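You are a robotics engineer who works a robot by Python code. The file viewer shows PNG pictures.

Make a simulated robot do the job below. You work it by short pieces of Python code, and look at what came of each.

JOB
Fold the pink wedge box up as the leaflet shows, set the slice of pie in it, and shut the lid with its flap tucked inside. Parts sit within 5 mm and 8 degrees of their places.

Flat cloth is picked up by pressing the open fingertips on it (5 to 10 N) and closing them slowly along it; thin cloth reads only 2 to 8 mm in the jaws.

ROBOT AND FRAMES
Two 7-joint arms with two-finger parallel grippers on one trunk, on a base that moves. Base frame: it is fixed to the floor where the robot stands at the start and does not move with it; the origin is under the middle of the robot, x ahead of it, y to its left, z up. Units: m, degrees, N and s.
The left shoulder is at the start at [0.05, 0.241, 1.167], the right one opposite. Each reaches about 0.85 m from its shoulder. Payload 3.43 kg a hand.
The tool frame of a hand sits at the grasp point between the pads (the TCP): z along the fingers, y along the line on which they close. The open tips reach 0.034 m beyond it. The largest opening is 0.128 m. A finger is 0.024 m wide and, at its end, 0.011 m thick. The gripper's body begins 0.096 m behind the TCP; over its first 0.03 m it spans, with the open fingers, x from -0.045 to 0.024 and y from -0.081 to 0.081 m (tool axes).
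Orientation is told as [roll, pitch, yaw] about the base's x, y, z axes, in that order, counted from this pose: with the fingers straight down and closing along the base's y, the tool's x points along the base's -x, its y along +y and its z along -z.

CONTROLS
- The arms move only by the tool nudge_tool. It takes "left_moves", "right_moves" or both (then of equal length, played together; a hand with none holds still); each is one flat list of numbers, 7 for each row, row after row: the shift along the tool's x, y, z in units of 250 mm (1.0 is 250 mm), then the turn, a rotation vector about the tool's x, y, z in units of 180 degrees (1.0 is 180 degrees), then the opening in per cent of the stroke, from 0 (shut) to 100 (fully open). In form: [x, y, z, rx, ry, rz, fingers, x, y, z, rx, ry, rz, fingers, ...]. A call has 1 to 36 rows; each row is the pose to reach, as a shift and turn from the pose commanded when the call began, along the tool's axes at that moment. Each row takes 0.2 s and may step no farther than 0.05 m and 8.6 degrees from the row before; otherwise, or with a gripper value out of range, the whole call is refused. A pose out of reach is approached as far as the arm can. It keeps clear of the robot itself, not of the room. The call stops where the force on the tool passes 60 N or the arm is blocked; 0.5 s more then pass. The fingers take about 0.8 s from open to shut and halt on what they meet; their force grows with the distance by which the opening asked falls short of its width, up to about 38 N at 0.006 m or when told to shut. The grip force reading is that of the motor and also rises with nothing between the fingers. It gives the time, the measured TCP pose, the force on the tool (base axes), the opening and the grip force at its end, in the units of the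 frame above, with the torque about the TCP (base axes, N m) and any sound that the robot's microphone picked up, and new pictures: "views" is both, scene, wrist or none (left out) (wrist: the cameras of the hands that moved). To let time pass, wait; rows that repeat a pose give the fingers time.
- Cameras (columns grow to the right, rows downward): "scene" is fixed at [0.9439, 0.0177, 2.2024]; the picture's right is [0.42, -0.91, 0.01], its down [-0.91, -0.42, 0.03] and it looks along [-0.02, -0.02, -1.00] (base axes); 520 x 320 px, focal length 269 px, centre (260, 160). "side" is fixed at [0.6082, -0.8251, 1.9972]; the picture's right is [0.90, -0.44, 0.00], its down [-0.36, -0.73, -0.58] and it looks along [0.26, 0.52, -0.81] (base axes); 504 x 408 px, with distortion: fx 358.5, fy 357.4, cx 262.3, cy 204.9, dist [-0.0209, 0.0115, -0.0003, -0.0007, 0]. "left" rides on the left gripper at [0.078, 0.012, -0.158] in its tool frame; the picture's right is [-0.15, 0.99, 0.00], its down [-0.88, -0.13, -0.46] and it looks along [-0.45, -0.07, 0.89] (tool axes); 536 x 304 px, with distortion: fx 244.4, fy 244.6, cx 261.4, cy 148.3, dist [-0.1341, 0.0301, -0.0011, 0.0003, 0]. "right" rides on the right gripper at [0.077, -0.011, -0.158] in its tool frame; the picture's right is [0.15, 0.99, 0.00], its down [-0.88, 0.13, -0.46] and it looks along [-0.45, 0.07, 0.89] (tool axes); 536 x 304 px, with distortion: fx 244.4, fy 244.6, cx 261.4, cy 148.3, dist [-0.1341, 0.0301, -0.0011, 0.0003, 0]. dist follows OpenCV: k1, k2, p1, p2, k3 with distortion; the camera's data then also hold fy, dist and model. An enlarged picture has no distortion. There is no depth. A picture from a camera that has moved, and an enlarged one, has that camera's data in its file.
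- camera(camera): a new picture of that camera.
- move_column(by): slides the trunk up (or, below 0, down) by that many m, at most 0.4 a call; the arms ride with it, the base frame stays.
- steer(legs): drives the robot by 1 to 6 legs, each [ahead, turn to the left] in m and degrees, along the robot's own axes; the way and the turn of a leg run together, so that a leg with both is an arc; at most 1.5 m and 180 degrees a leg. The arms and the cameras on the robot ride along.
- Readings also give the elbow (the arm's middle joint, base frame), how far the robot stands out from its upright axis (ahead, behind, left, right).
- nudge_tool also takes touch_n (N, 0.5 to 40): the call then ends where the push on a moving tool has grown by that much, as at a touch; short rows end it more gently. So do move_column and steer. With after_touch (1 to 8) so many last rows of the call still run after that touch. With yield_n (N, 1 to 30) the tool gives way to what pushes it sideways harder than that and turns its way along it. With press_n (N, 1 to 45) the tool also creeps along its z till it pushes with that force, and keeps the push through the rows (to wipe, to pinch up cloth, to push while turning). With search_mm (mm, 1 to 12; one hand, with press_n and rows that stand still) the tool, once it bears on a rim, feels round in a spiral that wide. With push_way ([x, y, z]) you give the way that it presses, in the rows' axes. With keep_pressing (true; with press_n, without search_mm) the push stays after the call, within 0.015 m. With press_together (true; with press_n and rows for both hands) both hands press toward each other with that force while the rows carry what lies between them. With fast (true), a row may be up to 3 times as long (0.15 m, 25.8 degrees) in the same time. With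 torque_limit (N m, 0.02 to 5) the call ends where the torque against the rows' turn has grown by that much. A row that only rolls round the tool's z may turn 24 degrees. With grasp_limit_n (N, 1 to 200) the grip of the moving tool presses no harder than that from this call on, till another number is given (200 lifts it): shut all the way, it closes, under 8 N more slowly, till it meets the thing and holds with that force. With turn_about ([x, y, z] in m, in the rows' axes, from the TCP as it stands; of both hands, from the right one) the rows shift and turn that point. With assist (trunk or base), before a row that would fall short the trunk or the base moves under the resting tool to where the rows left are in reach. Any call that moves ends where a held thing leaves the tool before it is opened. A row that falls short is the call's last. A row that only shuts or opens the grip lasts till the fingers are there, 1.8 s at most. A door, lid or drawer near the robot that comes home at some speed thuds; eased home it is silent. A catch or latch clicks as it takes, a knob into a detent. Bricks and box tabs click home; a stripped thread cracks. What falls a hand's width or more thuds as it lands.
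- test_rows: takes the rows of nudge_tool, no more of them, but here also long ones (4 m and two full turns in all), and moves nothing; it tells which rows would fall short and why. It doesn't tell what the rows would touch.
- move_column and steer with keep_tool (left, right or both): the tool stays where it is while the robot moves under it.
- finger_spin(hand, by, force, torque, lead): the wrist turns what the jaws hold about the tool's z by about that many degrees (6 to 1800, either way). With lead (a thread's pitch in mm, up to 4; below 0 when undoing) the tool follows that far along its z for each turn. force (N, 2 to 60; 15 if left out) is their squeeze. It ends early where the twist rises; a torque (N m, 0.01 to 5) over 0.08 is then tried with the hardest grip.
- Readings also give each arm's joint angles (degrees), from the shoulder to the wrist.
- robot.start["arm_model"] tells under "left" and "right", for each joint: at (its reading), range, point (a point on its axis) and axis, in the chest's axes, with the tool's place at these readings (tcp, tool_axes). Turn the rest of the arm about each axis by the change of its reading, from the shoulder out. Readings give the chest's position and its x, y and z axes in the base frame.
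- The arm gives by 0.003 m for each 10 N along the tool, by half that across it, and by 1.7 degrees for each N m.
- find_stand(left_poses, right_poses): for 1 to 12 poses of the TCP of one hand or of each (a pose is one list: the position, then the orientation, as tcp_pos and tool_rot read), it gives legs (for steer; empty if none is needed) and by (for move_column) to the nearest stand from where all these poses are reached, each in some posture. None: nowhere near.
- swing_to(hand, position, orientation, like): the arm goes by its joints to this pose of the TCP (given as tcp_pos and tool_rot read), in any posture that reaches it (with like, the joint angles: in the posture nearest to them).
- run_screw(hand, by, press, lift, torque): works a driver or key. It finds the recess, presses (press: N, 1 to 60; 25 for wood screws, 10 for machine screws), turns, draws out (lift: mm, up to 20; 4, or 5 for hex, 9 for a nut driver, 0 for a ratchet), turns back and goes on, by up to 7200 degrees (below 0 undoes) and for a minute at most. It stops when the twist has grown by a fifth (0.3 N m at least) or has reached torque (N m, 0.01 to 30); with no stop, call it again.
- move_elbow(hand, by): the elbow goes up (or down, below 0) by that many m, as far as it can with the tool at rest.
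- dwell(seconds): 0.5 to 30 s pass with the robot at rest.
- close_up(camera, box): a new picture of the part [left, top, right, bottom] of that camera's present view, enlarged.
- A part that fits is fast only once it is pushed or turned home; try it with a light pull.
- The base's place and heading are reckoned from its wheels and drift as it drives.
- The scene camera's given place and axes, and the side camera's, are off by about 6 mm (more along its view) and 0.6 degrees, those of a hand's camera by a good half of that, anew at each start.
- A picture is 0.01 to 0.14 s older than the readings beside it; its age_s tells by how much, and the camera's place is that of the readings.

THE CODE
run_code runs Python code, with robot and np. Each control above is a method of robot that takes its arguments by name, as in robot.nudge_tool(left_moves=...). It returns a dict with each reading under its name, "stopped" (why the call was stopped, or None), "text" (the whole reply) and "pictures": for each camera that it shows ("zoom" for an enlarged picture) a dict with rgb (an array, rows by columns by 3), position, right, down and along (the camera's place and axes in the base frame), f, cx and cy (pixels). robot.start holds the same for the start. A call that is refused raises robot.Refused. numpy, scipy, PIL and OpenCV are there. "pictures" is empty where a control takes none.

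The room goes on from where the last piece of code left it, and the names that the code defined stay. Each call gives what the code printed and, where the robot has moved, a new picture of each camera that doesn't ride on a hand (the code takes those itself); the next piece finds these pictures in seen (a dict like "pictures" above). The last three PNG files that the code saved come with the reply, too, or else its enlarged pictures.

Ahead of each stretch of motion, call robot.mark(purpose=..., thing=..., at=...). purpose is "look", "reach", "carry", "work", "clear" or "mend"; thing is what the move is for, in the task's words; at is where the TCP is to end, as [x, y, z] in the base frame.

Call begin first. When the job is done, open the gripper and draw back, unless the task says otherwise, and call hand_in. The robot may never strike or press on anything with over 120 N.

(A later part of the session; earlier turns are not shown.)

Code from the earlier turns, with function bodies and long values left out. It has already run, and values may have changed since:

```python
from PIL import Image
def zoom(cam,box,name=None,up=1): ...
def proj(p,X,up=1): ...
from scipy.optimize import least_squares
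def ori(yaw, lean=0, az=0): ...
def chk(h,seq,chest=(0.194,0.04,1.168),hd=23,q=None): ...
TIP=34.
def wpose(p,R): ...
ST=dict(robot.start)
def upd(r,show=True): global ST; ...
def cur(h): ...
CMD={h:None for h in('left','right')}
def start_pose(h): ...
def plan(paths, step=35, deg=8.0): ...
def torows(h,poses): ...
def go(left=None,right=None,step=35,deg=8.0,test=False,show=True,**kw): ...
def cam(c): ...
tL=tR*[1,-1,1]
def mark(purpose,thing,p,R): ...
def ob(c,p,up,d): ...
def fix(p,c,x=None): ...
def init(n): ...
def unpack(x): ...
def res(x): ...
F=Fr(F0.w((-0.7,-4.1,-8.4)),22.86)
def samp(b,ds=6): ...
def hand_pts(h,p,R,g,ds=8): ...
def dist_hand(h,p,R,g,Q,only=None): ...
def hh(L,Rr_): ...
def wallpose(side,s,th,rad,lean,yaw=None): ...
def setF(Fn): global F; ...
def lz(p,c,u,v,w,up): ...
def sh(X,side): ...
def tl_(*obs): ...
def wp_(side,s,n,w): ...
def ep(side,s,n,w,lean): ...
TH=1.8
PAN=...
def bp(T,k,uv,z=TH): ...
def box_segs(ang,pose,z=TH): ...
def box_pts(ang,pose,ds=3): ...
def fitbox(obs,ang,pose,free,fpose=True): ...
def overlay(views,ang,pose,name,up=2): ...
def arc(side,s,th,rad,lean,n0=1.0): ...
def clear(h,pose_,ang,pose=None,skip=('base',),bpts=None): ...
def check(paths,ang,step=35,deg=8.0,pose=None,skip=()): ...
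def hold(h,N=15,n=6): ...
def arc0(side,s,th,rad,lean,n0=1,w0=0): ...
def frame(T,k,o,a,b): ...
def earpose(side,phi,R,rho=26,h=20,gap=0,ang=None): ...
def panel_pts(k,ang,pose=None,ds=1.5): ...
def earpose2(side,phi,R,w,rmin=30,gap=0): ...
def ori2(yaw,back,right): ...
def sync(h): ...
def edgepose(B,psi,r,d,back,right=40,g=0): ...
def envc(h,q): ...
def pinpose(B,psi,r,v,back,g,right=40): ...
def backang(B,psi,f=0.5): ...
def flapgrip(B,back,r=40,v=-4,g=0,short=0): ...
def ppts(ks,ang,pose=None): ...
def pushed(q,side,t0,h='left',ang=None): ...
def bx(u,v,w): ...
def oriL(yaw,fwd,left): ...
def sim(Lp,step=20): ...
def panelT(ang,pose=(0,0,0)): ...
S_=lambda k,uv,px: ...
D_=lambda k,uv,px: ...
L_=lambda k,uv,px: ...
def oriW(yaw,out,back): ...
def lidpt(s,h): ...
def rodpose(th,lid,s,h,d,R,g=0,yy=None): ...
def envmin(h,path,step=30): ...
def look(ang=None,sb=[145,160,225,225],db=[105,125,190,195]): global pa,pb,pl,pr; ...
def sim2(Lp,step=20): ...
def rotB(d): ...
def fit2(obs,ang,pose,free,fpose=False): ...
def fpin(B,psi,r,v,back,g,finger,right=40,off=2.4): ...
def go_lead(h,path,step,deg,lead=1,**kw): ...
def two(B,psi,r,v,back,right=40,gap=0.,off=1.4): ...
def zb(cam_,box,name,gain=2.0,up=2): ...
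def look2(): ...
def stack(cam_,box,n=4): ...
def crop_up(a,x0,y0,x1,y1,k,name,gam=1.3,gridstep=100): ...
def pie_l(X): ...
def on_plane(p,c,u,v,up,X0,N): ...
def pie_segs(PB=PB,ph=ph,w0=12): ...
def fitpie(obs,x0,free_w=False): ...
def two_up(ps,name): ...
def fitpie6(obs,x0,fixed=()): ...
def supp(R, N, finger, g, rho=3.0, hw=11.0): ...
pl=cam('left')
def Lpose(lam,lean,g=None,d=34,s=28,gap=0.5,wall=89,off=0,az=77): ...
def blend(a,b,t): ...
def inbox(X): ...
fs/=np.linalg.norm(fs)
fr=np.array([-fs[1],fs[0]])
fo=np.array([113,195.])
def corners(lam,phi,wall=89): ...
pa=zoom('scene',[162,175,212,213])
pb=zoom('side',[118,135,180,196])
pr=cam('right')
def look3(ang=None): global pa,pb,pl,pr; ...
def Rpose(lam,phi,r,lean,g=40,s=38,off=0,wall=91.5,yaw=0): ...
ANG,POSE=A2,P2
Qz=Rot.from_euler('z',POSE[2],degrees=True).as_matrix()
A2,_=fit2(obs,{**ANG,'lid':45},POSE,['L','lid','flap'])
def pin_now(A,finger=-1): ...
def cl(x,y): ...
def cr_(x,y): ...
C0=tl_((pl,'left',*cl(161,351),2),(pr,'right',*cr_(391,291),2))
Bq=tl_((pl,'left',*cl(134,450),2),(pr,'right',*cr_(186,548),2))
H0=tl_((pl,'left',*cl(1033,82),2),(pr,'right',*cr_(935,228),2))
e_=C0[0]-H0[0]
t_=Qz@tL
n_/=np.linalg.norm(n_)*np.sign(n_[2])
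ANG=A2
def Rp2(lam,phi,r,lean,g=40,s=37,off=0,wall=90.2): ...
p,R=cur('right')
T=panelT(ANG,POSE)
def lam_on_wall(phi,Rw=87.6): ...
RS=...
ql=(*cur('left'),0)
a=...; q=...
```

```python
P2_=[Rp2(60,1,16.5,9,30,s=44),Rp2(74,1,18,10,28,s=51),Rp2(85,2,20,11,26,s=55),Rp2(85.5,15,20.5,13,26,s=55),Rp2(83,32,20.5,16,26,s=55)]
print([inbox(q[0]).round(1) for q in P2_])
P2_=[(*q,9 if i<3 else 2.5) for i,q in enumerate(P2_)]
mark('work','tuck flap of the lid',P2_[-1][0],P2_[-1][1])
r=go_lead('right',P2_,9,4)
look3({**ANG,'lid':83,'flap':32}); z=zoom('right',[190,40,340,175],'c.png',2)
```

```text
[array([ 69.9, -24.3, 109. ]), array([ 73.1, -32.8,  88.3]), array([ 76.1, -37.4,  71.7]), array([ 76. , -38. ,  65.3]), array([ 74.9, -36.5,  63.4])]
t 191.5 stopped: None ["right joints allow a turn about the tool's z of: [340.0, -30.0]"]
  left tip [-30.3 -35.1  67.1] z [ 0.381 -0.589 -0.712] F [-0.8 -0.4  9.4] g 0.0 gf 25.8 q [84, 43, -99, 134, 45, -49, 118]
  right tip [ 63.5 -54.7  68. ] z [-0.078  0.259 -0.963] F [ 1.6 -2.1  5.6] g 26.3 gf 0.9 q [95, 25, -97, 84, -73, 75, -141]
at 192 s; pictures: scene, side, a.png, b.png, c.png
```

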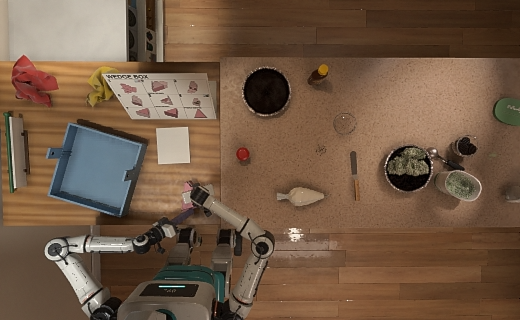

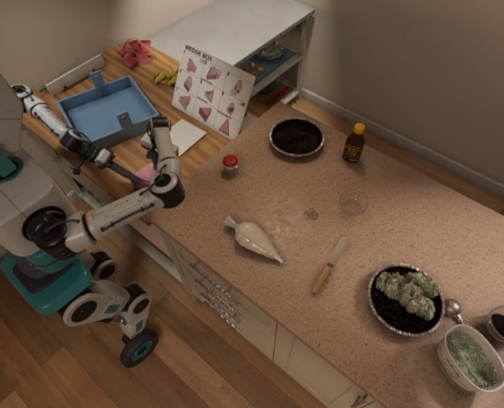

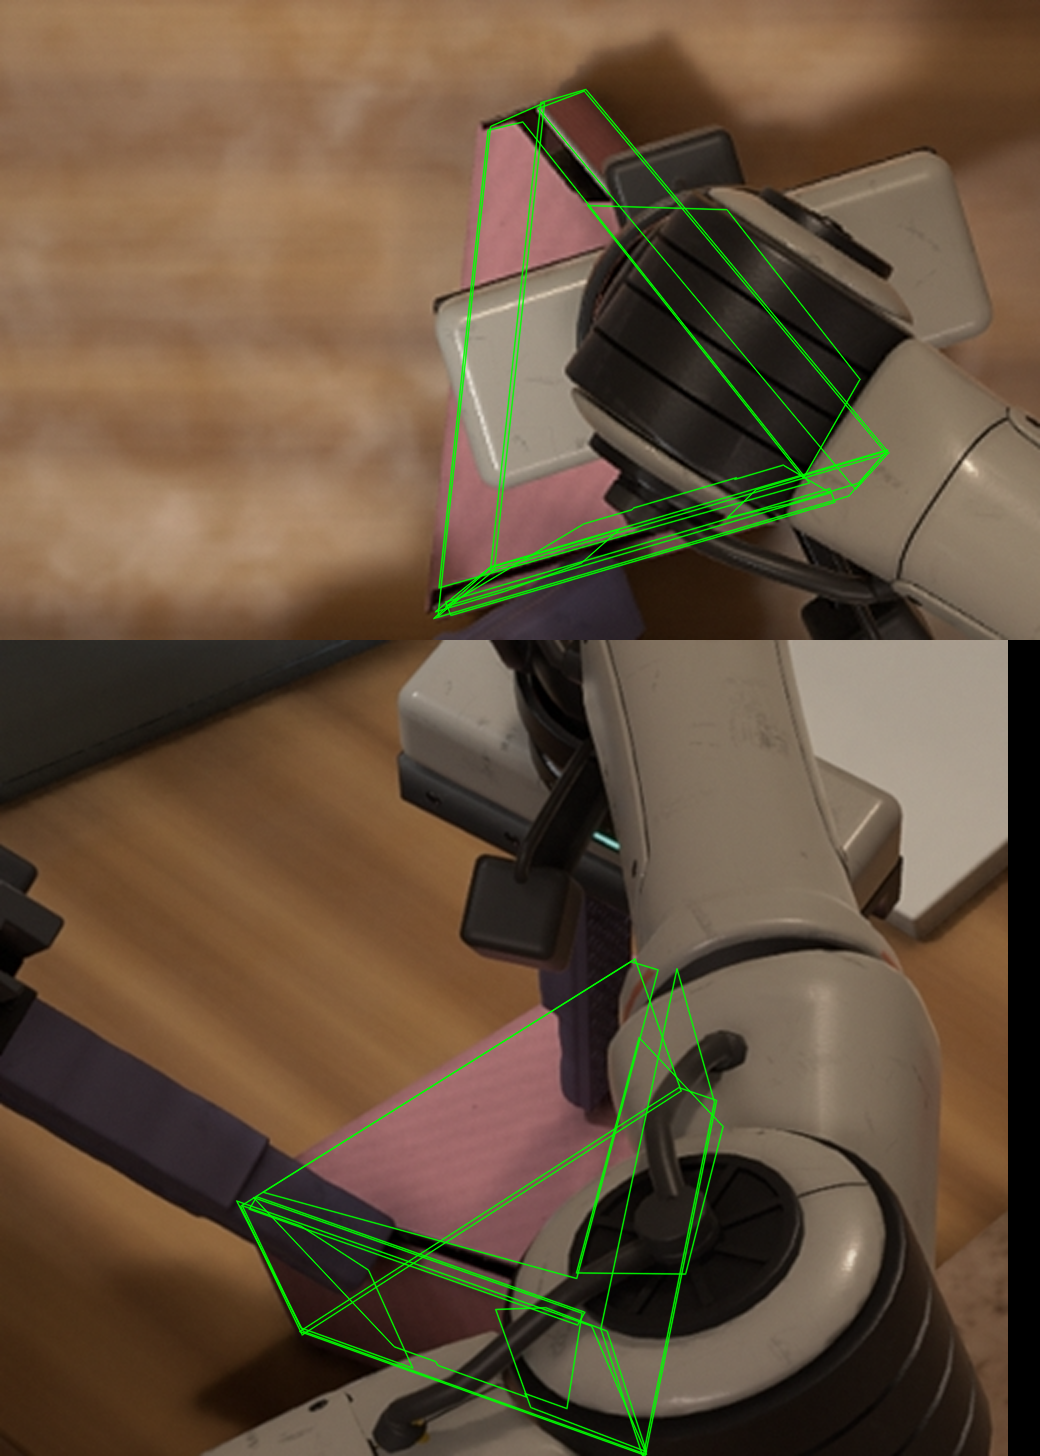

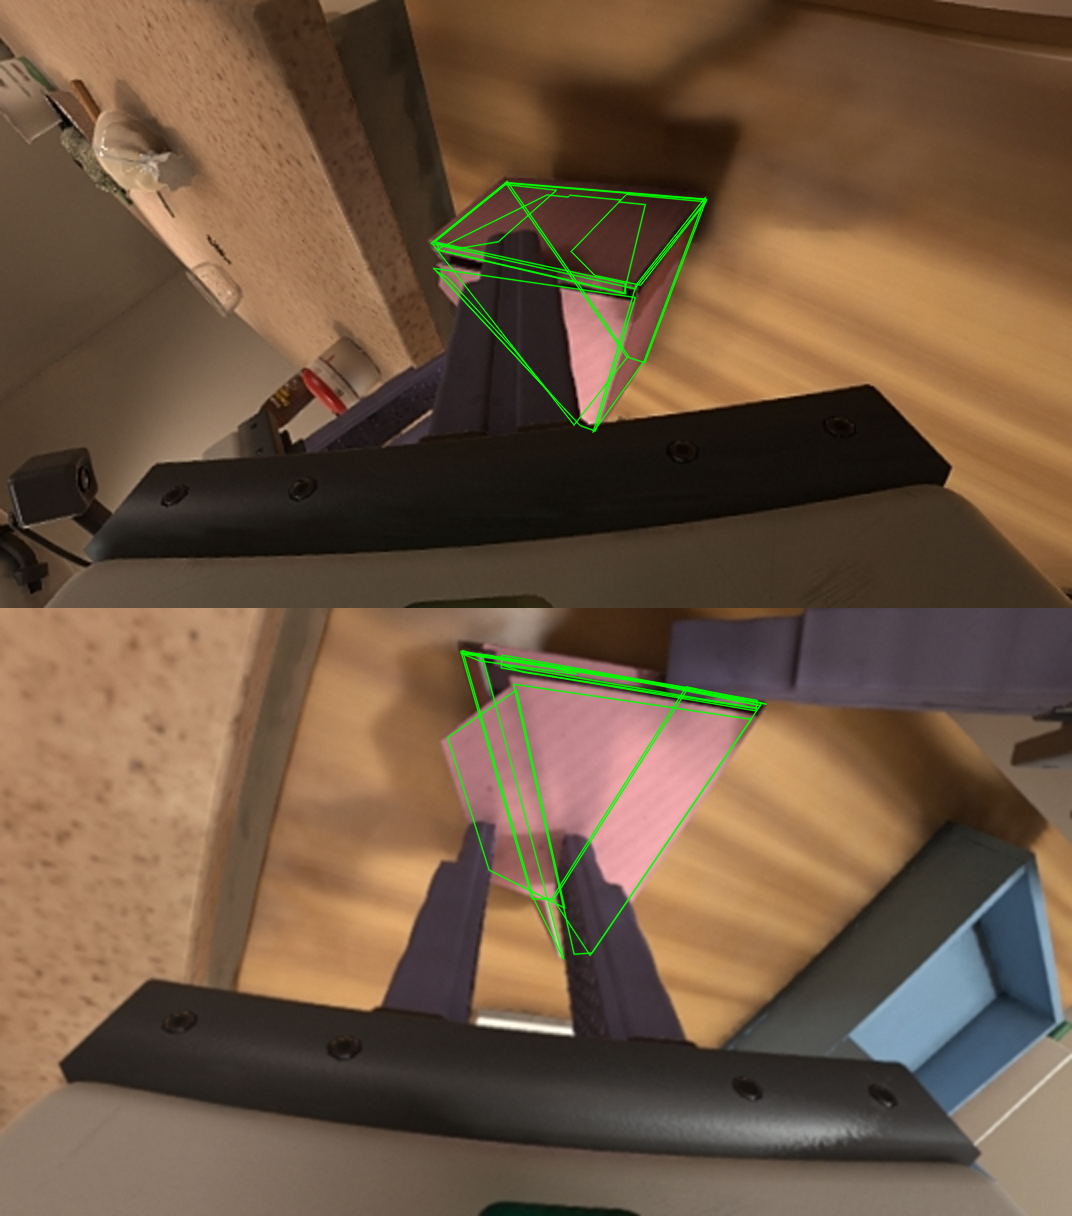

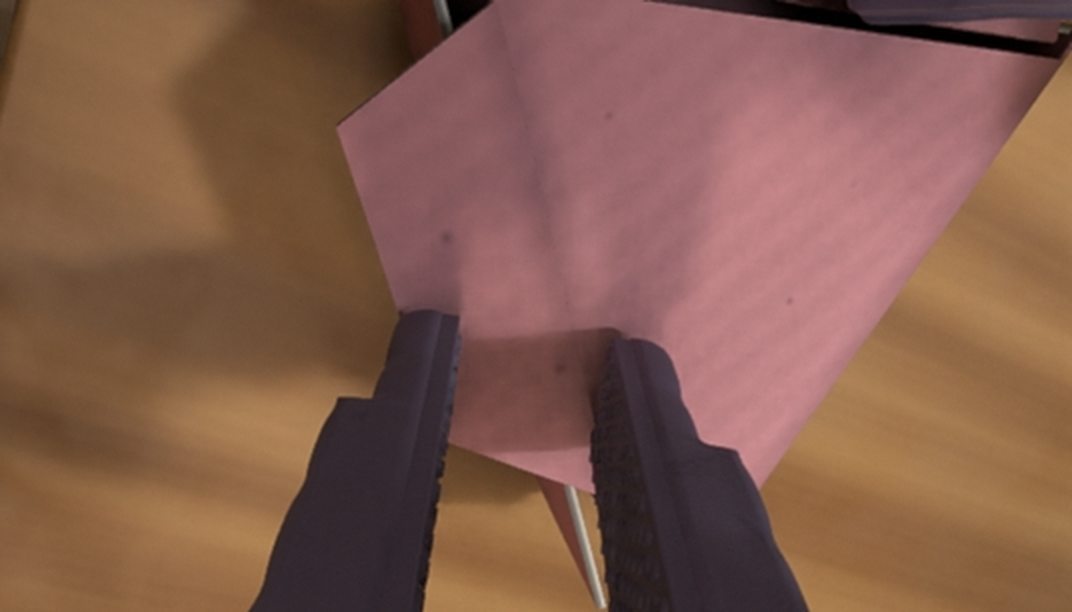

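```python
a=np.asarray(pl['rgb']).astype(np.uint8)[105:175,195:265]; Image.fromarray(a).resize((70*12,70*12),Image.BICUBIC).save('b.png')
a=np.asarray(pr['rgb']).astype(np.uint8)[10:160,205:355]; Image.fromarray(a).resize((150*7,150*7),Image.BICUBIC).save('c.png')
zl=zb('left',[190,110,260,170],'a.png',1.4)
print(ST['right_moment'],F.R.T@np.array(ST['right_moment']))
```

```text
[-0.14, -0.03, 0.08] [-0.1407  0.0267  0.08  ]
at 192 s; pictures: b.png, c.png, a.png
```

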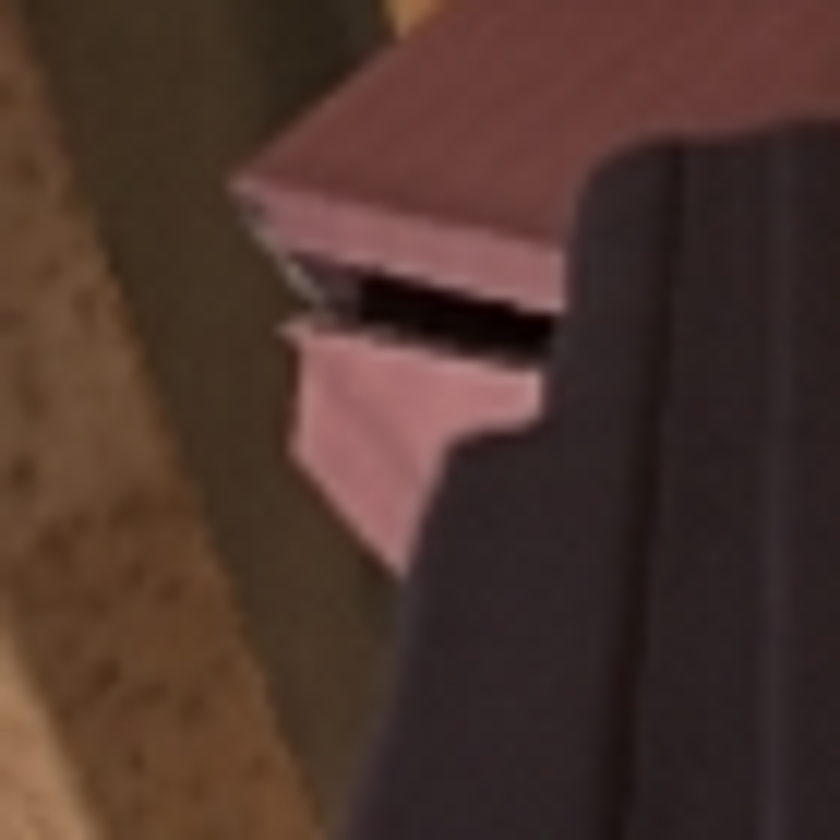

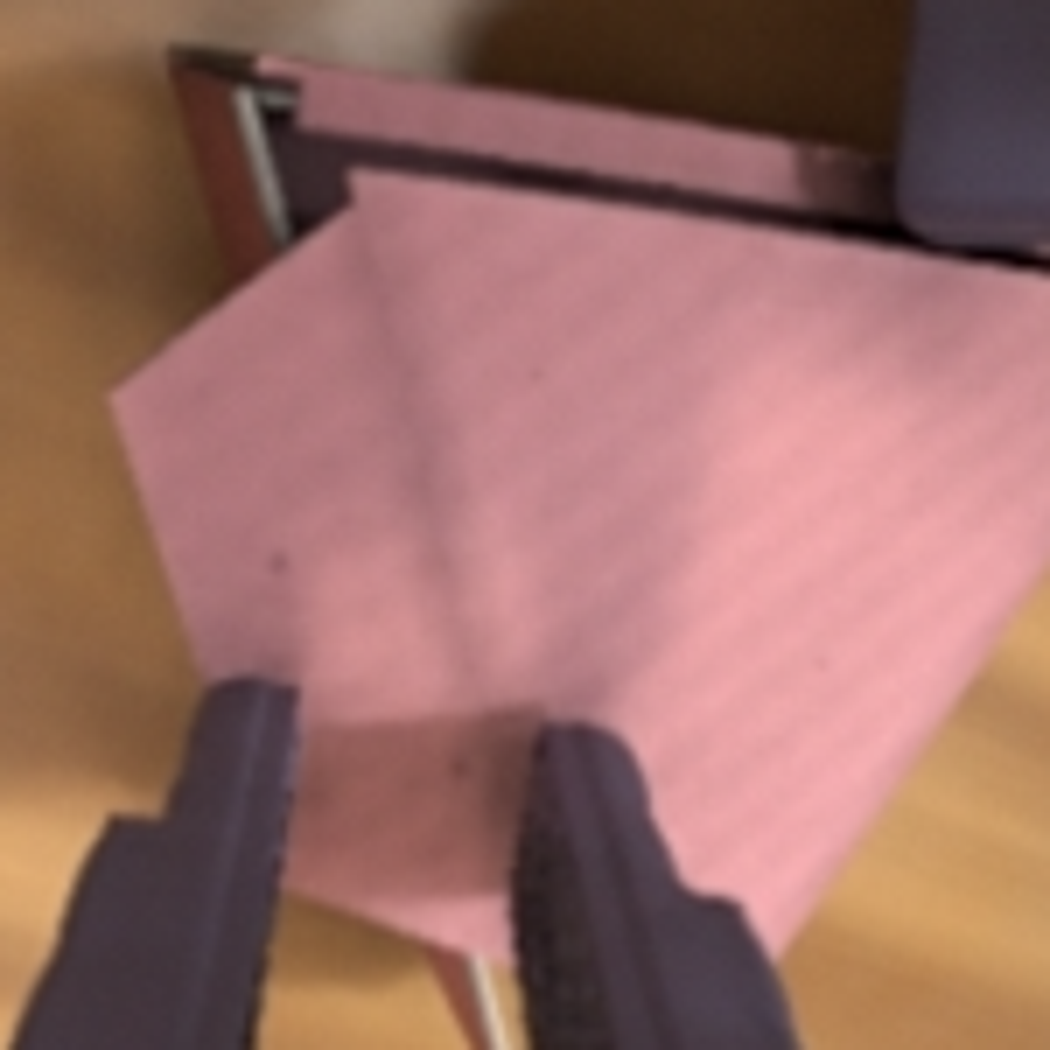

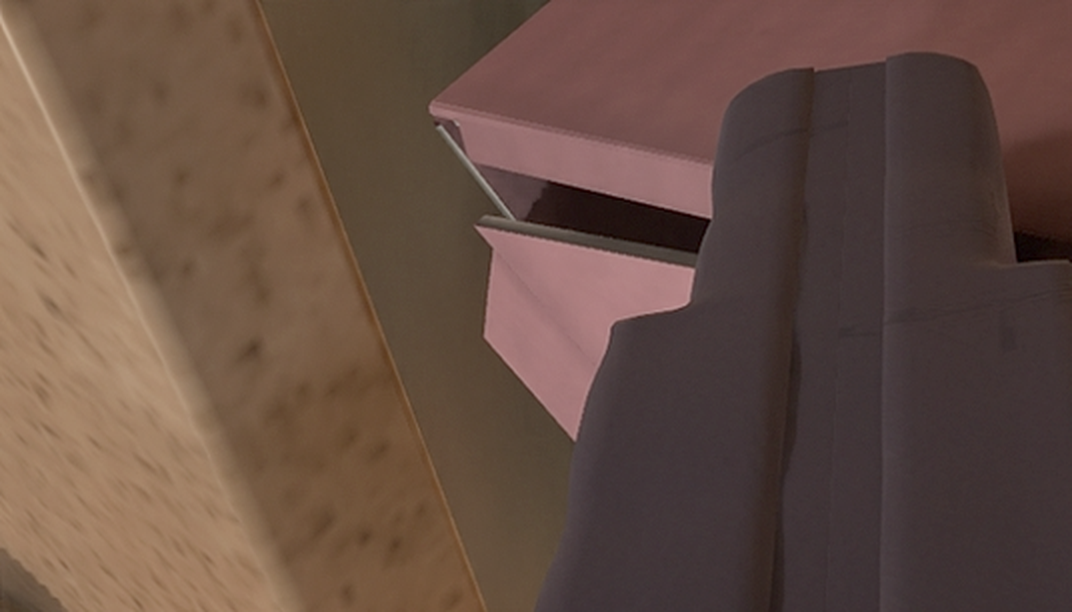

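```python
def cv_(x0,y0,k): return lambda x,y:((x0+(x+.5)/k)*2-.5,(y0+(y+.5)/k)*2-.5)
def lidfit(Cl,Cr,Bl,Br,L=None):
    C0=tl_((pl,'left',*Cl,2),(pr,'right',*Cr,2)); Bq=tl_((pl,'left',*Bl,2),(pr,'right',*Br,2))
    def un(x): return {**ANG,'lid':x[0],'flap':x[1],'L':x[2]}
    def f(x):
        T=panelT(un(x),POSE); return np.r_[bp(T,'lid',(112,195.5),0)-C0[0],bp(T,'flap',(144.8,193),0)-Bq[0],(x[2]-90)*0.3]
    s=least_squares(f,[70,40,90]); print(s.x.round(1),s.fun.round(1),inbox(C0[0]).round(1),inbox(Bq[0]).round(1)); return un(s.x)
cl=cv_(195,105,12); cr_=cv_(205,10,7)
A2=lidfit(cl(277,328),cr_(349,169),cl(290,452),cr_(107,397)); print(pin_now(A2))
print(dist_hand('right',*cur('right'),26.3,ppts(['lid','flap'],A2),only=lambda k:k[-1]=='p'),inbox(cur('right')[0]))
```

```text
[85.2 13.3 90.5] [-0.   0.3 -0.1 -0.6 -0.2  0.1  0.2] [  6.4 -54.6  72.1] [ 31.3 -76.   66. ]
[52.2 27.2 -0.5]
(3.4, 'tipp') [ 74.2742 -38.4068  67.9689]
at 192 s; pictures: none, as the robot has not moved
```

```python
ANG=A2
def pin_of(q,lam,phi):
    T=panelT({**ANG,'lid':lam,'flap':phi},POSE); N=-T['flap'][0][:,2]; X=q[0]+supp(q[1],N,-1,q[2]); v=T['flap'][0].T@(X-T['flap'][1]); return np.array([(v[:2]-fo)@fs,(v[:2]-fo)@fr,v[2]]).round(1)
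RS=[(83.5,22,20.3,23,26,55,-4),(81.5,32,20.3,31,26,55,-4),(78,44,20.3,39,26,55,-3.5),(73,55,20.3,42,26,55,-3)]
P3_=[Rp2(*a) for a in RS]
print(inbox(CMD['right'][0]).round(1))
for a,q in zip(RS,P3_): print(a,inbox(q[0]).round(1),pin_of(q,*a[:2]),dist_hand('right',*q,ppts(['lid','flap'],{**ANG,'lid':a[0],'flap':a[1]}),only=lambda k:k[-1]=='p'))
print(envmin('right',P3_)); go(right=P3_,step=3,deg=3,test=True)
```

```text
[ 74.9 -36.5  63.4]
(83.5, 22, 20.3, 23, 26, 55, -4) [ 74.9 -36.7  64.8] [54.2 27.3  3.6] (0.2, 'tipp')
(81.5, 32, 20.3, 31, 26, 55, -4) [ 74.  -35.8  66.1] [54.4 27.3  3.7] (1.3, 'tipp')
(78, 44, 20.3, 39, 26, 55, -3.5) [ 72.7 -34.5  69.4] [54.7 27.2  3.3] (2.5, 'tipp')
(73, 55, 20.3, 42, 26, 55, -3) [ 71.3 -32.5  74. ] [55.  20.5  2.8] (2.7, 'tipp')
{'counter': (48.4, 'body'), 'table': (146.6, 'tipm'), 'tray': (285.1, 'tipp'), 'pie': (138.2, 'tipm')}
11 rows: every row is in reach
at 192 s; pictures: scene, side
```

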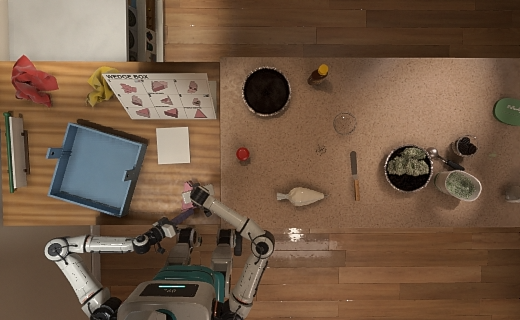

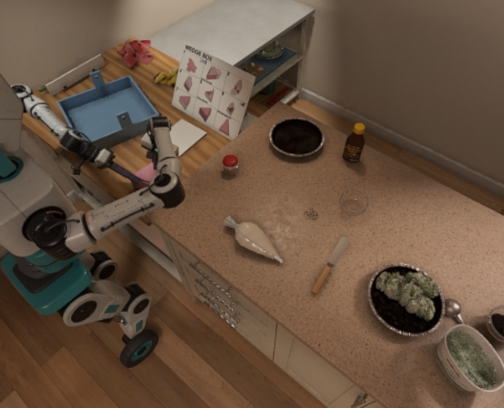

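```python
mark('work','back wall of the box',*cur('left'))
r=hold('left',16,3)
mark('work','tuck flap of the lid',P3_[2][0],P3_[2][1])
r=go(right=P3_[:3],step=3,deg=3)
def look4(x0=205,y0=10):
    global pa,pb,pl,pr
    pa=zoom('scene',[162,175,212,213]); pb=zoom('side',[118,135,180,196]); pl=cam('left'); pr=cam('right'); two_up([pa,pb],'a.png')
    a=np.asarray(pl['rgb']).astype(np.uint8)[100:220,170:330]; Image.fromarray(a).resize((160*7,120*7),Image.BICUBIC).save('b.png')
    a=np.asarray(pr['rgb']).astype(np.uint8)[y0:y0+150,x0:x0+170]; Image.fromarray(a).resize((170*6,150*6),Image.BICUBIC).save('c.png')
    global cl,cr_; cl=cv_(170,100,7); cr_=cv_(x0,y0,6)
look4(); print(inbox(cur('right')[0]))
```

```text
t 192.3 stopped: None ["left joints allow a turn about the tool's z of: [360.0, -120.0]"]
  left tip [-28.8 -35.9  67.1] z [ 0.387 -0.594 -0.705] F [-0.5  1.2 15.6] g 0.0 gf 26.0 q [83, 43, -99, 134, 44, -49, 118]
  right tip [ 63.5 -54.7  67.9] z [-0.076  0.256 -0.964] F [ 2.5 -2.3  5.3] g 26.7 gf 0.2 q [95, 25, -97, 84, -73, 75, -141]
t 194.5 stopped: None ["right joints allow a turn about the tool's z of: [360.0, -10.0]"]
  left tip [-28.8 -35.9  67. ] z [ 0.387 -0.594 -0.705] F [-0.8  2.  15.4] g 0.0 gf 26.0 q [83, 43, -99, 134, 44, -49, 118]
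  right tip [ 60.8 -55.8  72.9] z [-0.183  0.595 -0.783] F [ 2.4 -3.9  3.6] g 26.7 gf 1.0 q [84, 34, -88, 80, -60, 71, -158]
[ 71.3723 -38.6472  72.8914]
at 194 s; pictures: scene, side, a.png, b.png, c.png
```

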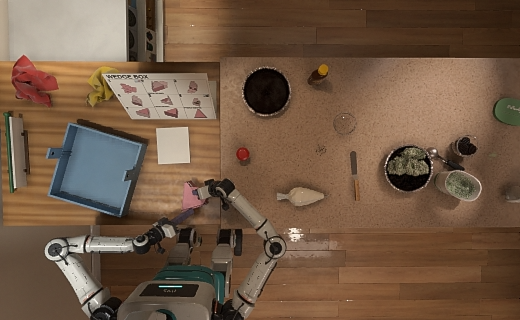

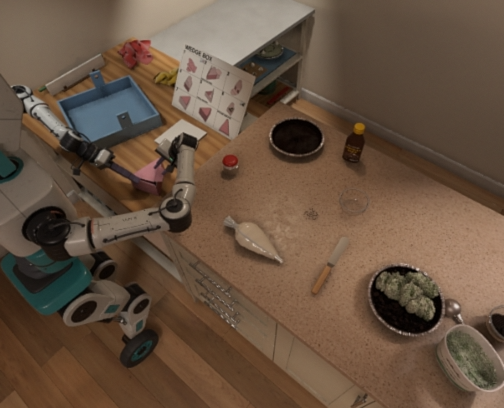

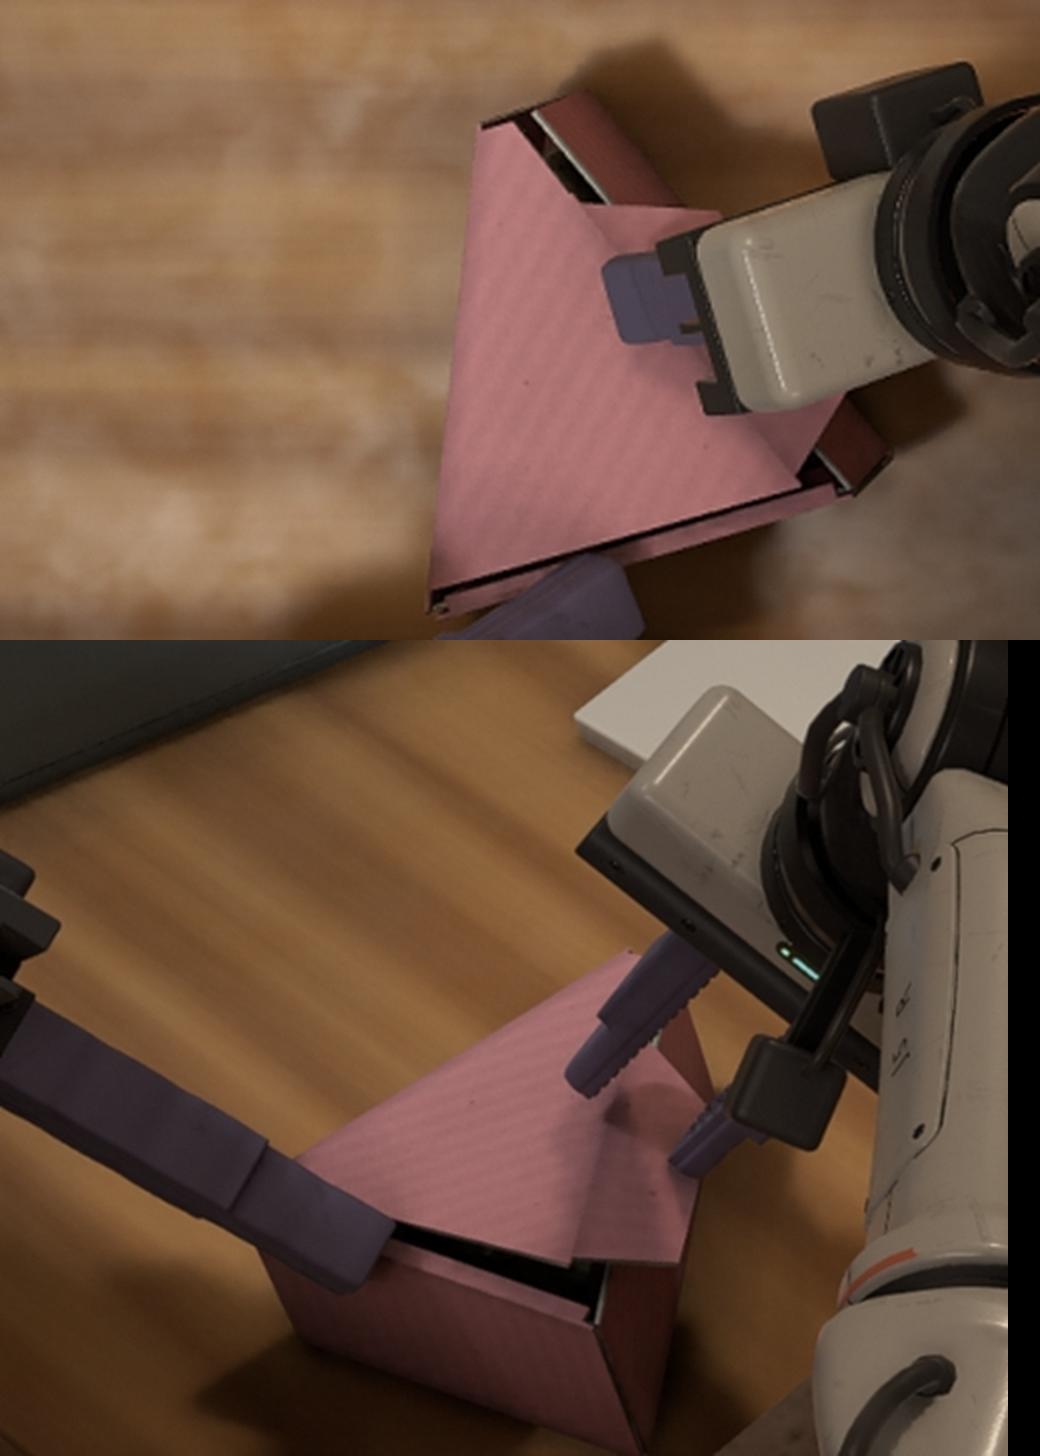

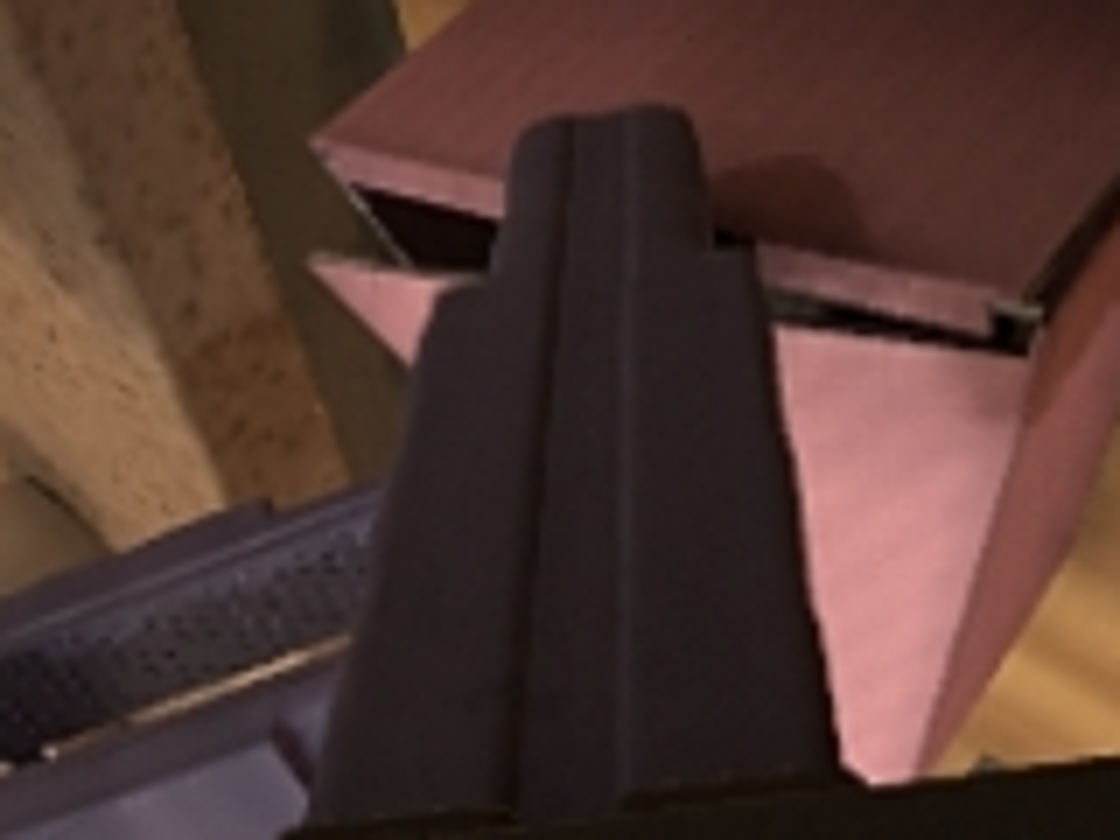

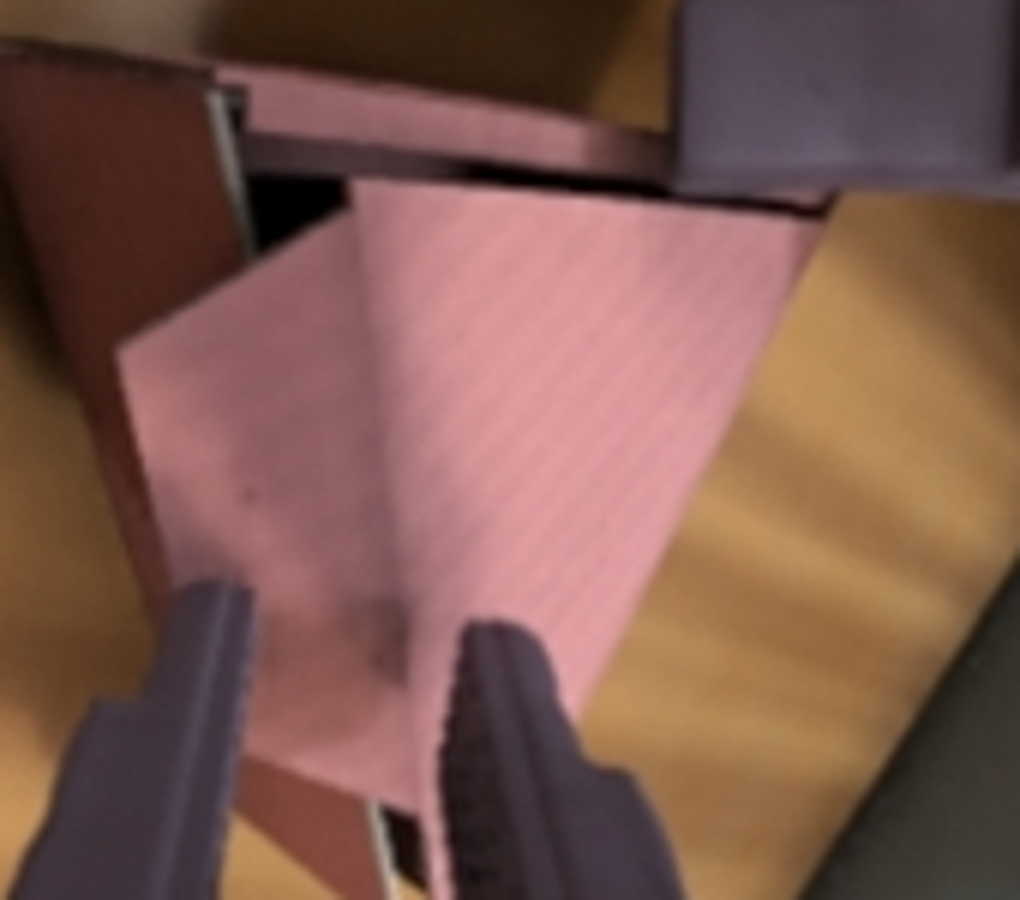

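```python
def fit3(obs,ang,free):
    def un(x): return {**ang,**dict(zip(free,x))}
    def f(x):
        T=panelT(un(x),POSE); return np.concatenate([(proj(fix(p,c),F.w(bp(T,k,uv,z)),2)-np.array(px))/(p['f']*2)*(100 if c in('left','right') else 1400) for p,c,k,uv,z,px in obs])
    s=least_squares(f,[ang[k] for k in free]); print(dict(zip(free,s.x.round(1).tolist())),np.abs(s.fun).reshape(-1,2).max(1).round(1)); return un(s.x)
LC=(112.3,195.3); FB=(145.5,192.5); FA=(168.9,134.4)
A2=fit3([(pa,'scene','lid',LC,0,(802,487)),(pb,'side','lid',LC,0,(571,1263-640)),(pb,'side','flap',FB,0,(681,1262-640)),(pa,'scene','flap',FA,0,(717,210)),(pa,'scene','R',(154.4,-64.7),1,(533,111)),(pa,'scene','L',(154.2,64.2),1,(481,126)),(pr,'right','flap',FB,0,cr_(116,351)),(pr,'right','lid',LC,0,cr_(351,180)),(pl,'left','lid',LC,0,cl(307,264))],{**ANG,'lid':80,'flap':35},['lid','flap','L','R'])
print(pin_now(A2)); T=panelT(A2,POSE); Ff=T['flap'][0].T@(-F.R.T@np.array(ST['right_force'])); print('force on flap s,r,n',Ff[:2]@fs,Ff[:2]@fr,Ff[2])
```

```text
{'lid': 83.2, 'flap': 33.2, 'L': 89.0, 'R': 89.8} [0.6 1.6 1.  1.5 0.2 0.5 1.6 1.9 0.8]
[49.4 27.3 -1.1]
force on flap s,r,n 1.1257791762925884 -2.3575227192822035 5.207178494568263
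at 194 s; pictures: none, as the robot has not moved
```

```python
ANG=A2
RS=[(82,45,19.8,39,26,51,-4.5,88.5),(79,56,19.3,39,26,51,-4,88),(73,66,19,37,26,51,-3.5,87.5),(65,75,19,34,26,51,-3,87)]
P4_=[Rp2(*a) for a in RS]
print(inbox(CMD['right'][0]).round(1),[inbox(q[0]).round(1) for q in P4_])
mark('work','tuck flap of the lid',P4_[-1][0],P4_[-1][1])
r=go(right=P4_,step=3,deg=3)
look4(); print(inbox(cur('right')[0]))
```

```text
[ 72.7 -34.5  69.4] [array([ 69.1, -33. ,  65.9]), array([ 67.9, -29.9,  68.8]), array([ 67. , -26.5,  75.5]), array([ 66.8, -22.2,  84.3])]
t 197.7 stopped: None ["right joints allow a turn about the tool's z of: [360.0, -20.0]"]
  left tip [-29.  -35.9  66.7] z [ 0.386 -0.594 -0.706] F [-2.3  0.5 15.9] g 0.0 gf 25.8 q [83, 43, -99, 134, 44, -49, 118]
  right tip [ 51.1 -43.9  84.7] z [-0.165  0.533 -0.83 ] F [-0.3 -0.3 -0.4] g 26.4 gf 0.1 q [87, 33, -89, 84, -63, 71, -151]
[ 65.7533 -24.3119  84.6798]
at 198 s; pictures: scene, side, a.png, b.png, c.png
```

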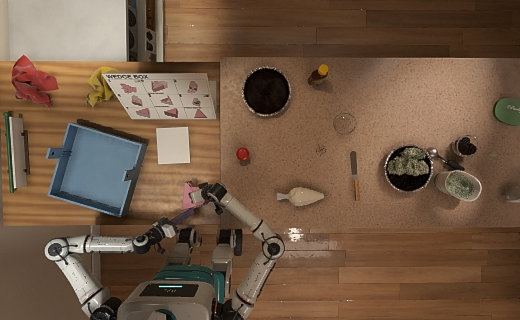

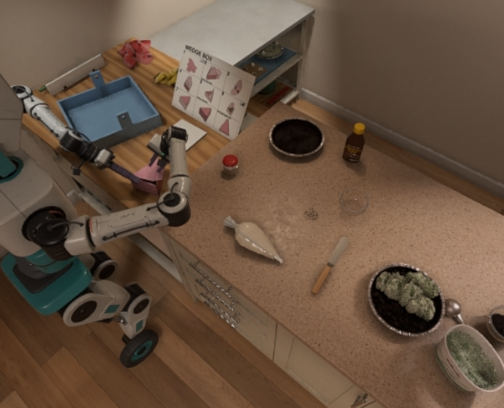

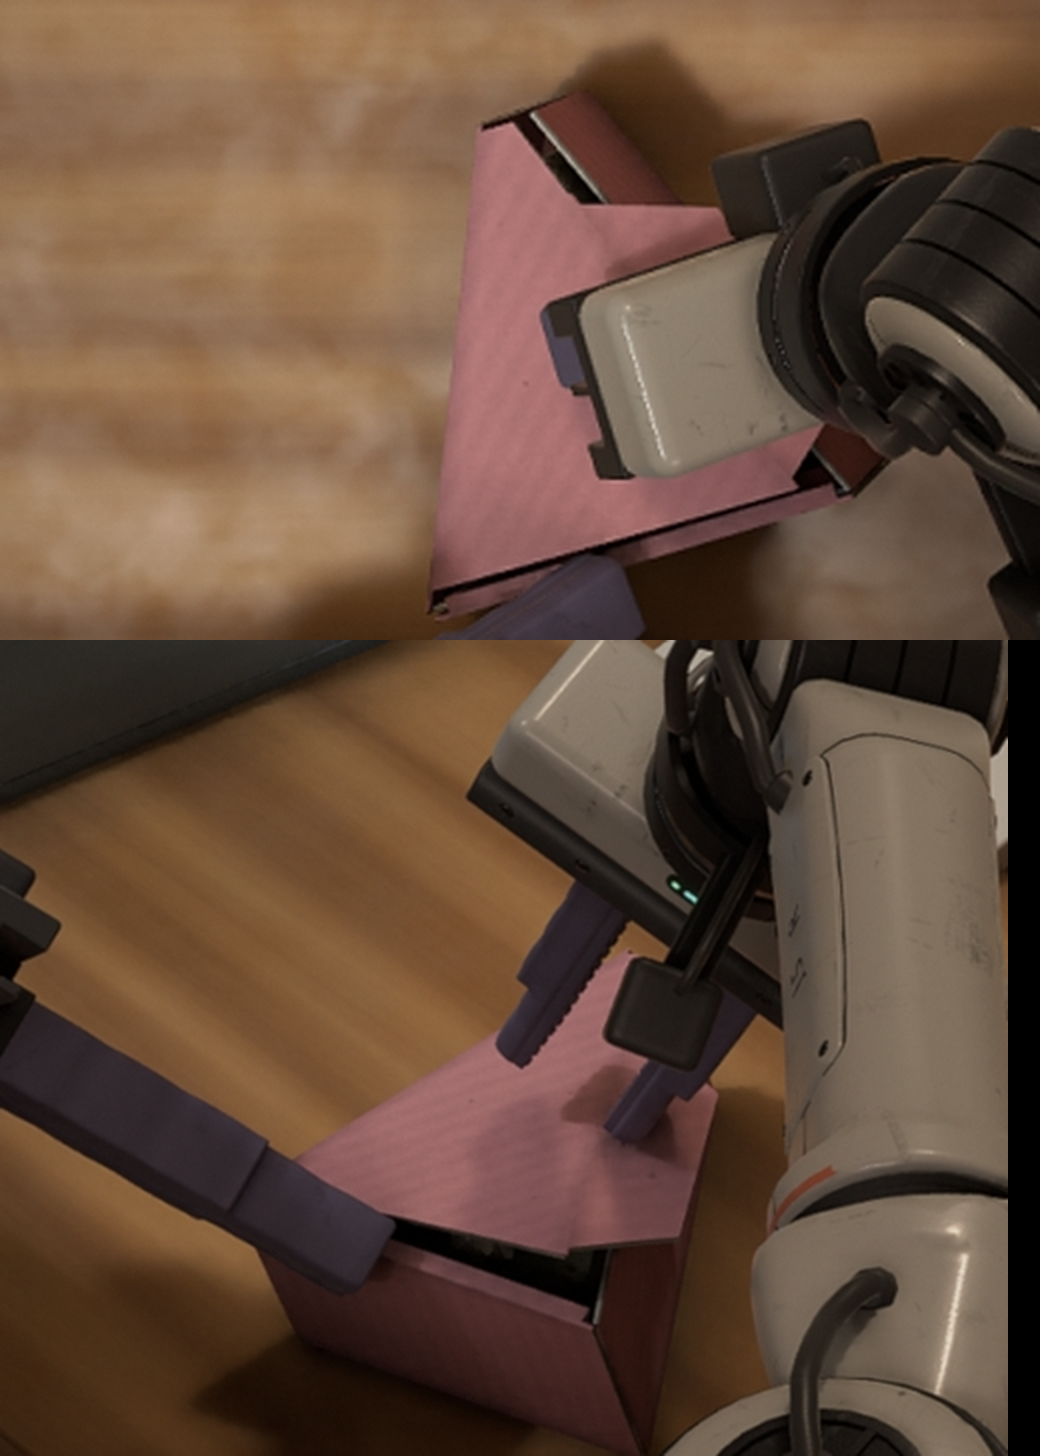

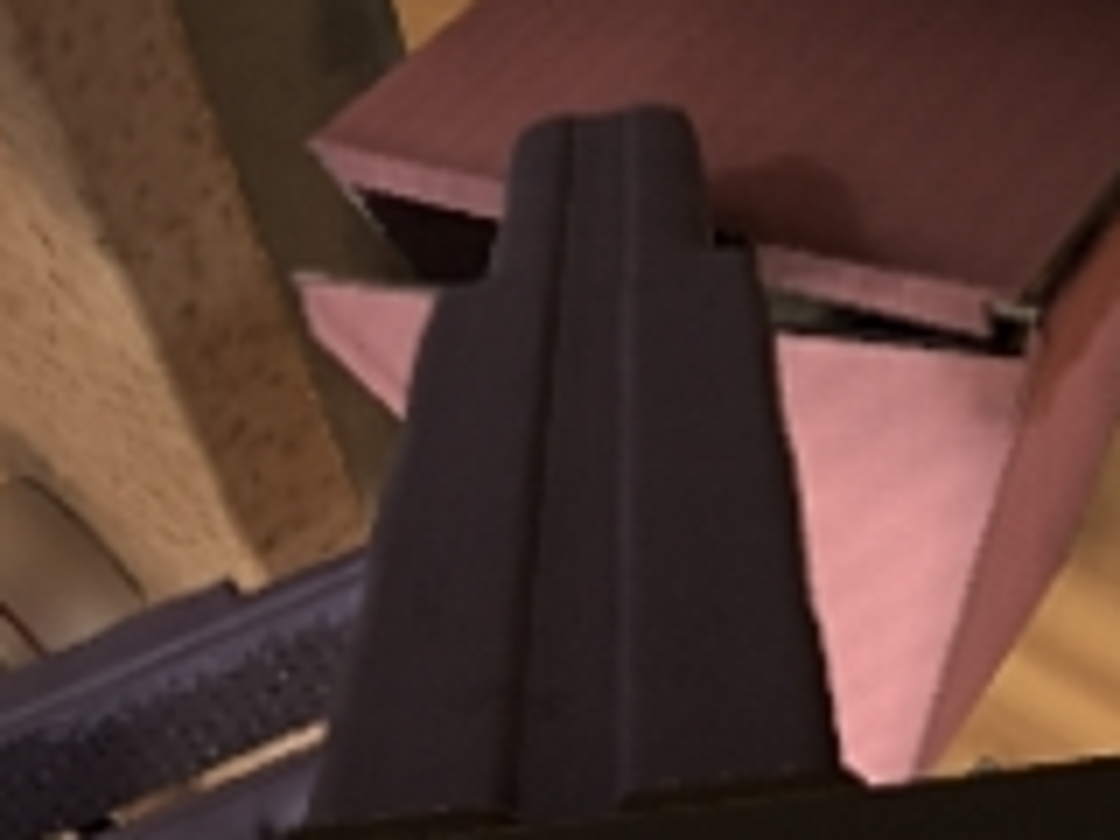

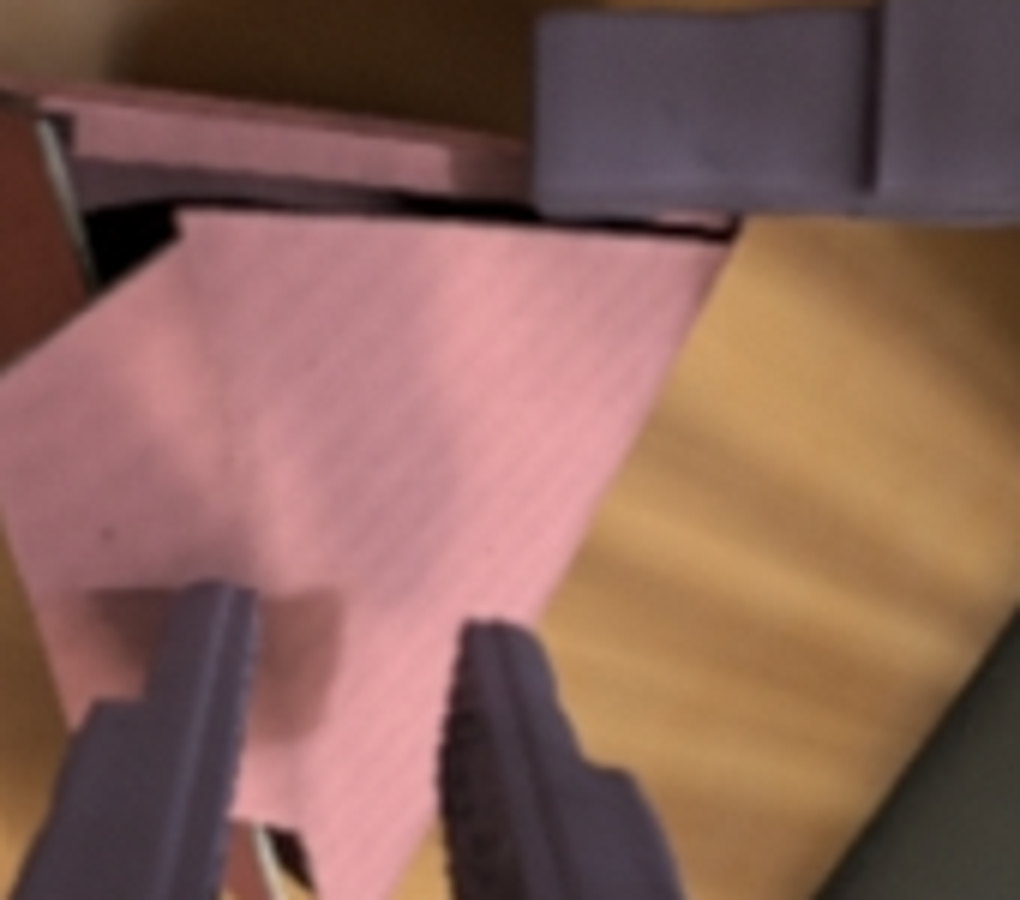

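```python
import inspect
print(PAN); print(fo,fs,fr,LC,FB,FA,TH,TIP)
look4()
import os; print(sorted(os.listdir('.')))
```

```text
{'base': (None, None, [(0, 62), (130, 7), (130, -7), (0, -62)]), 'R': ('base', ((130, -7), (0, -62)), [(0, -62), (130, -7), (154.4, -64.7), (24.4, -119.7)]), 'L': ('base', ((0, 62), (130, 7)), [(0, 62), (130, 7), (154.2, 64.2), (24.2, 119.2)]), 'eR': ('R', ((24.4, -119.7), (0, -62)), [(0.6, -63.5), (-36.8, -79.3), (-18.2, -123.4), (4.6, -126.0), (23.6, -117.8)]), 'eL': ('L', ((0, 62), (24.4, 119.7)), [(0.6, 63.5), (-36.8, 79.3), (-18.2, 123.4), (4.6, 126.0), (23.6, 117.8)]), 'lid': ('L', ((24.2, 119.2), (154.2, 64.2)), [(31.5, 116.1), (153, 64.7), (160.2, 72.4), (113, 195)]), 'flap': ('lid', ((113, 195), (160.2, 72.4)), [(113.8, 193), (146.2, 192.1), (168.9, 134.4), (149.5, 100.7)]), 'B': ('base', ((0, -62), (0, 62)), [(0, -61.6), (0, 61.6), (-64.2, 61.6), (-64.2, -61.6)]), 'strip': ('B', ((-64.2, -62), (-64.2, 62)), [(-64.2, -57), (-64.2, 57), (-68.6, 57), (-68.6, -57)]), 'in': ('strip', ((-68.6, -62), (-68.6, 62)), [(-68.6, -57), (-68.6, 57), (-132, 31), (-132, 16), (-134, 16), (-134, -16), (-132, -16), (-132, -31)])}
[113. 195.] [ 0.3593 -0.9332] [0.9332 0.3593] (112.3, 195.3) (145.5, 192.5) (168.9, 134.4) 1.8 34.0
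['.link', '.mark', '.new', '.shown', 'a.png', 'b.png', 'c.png', 'now.json', 'pics', 'printed.txt']
at 198 s; pictures: a.png, b.png, c.png
```

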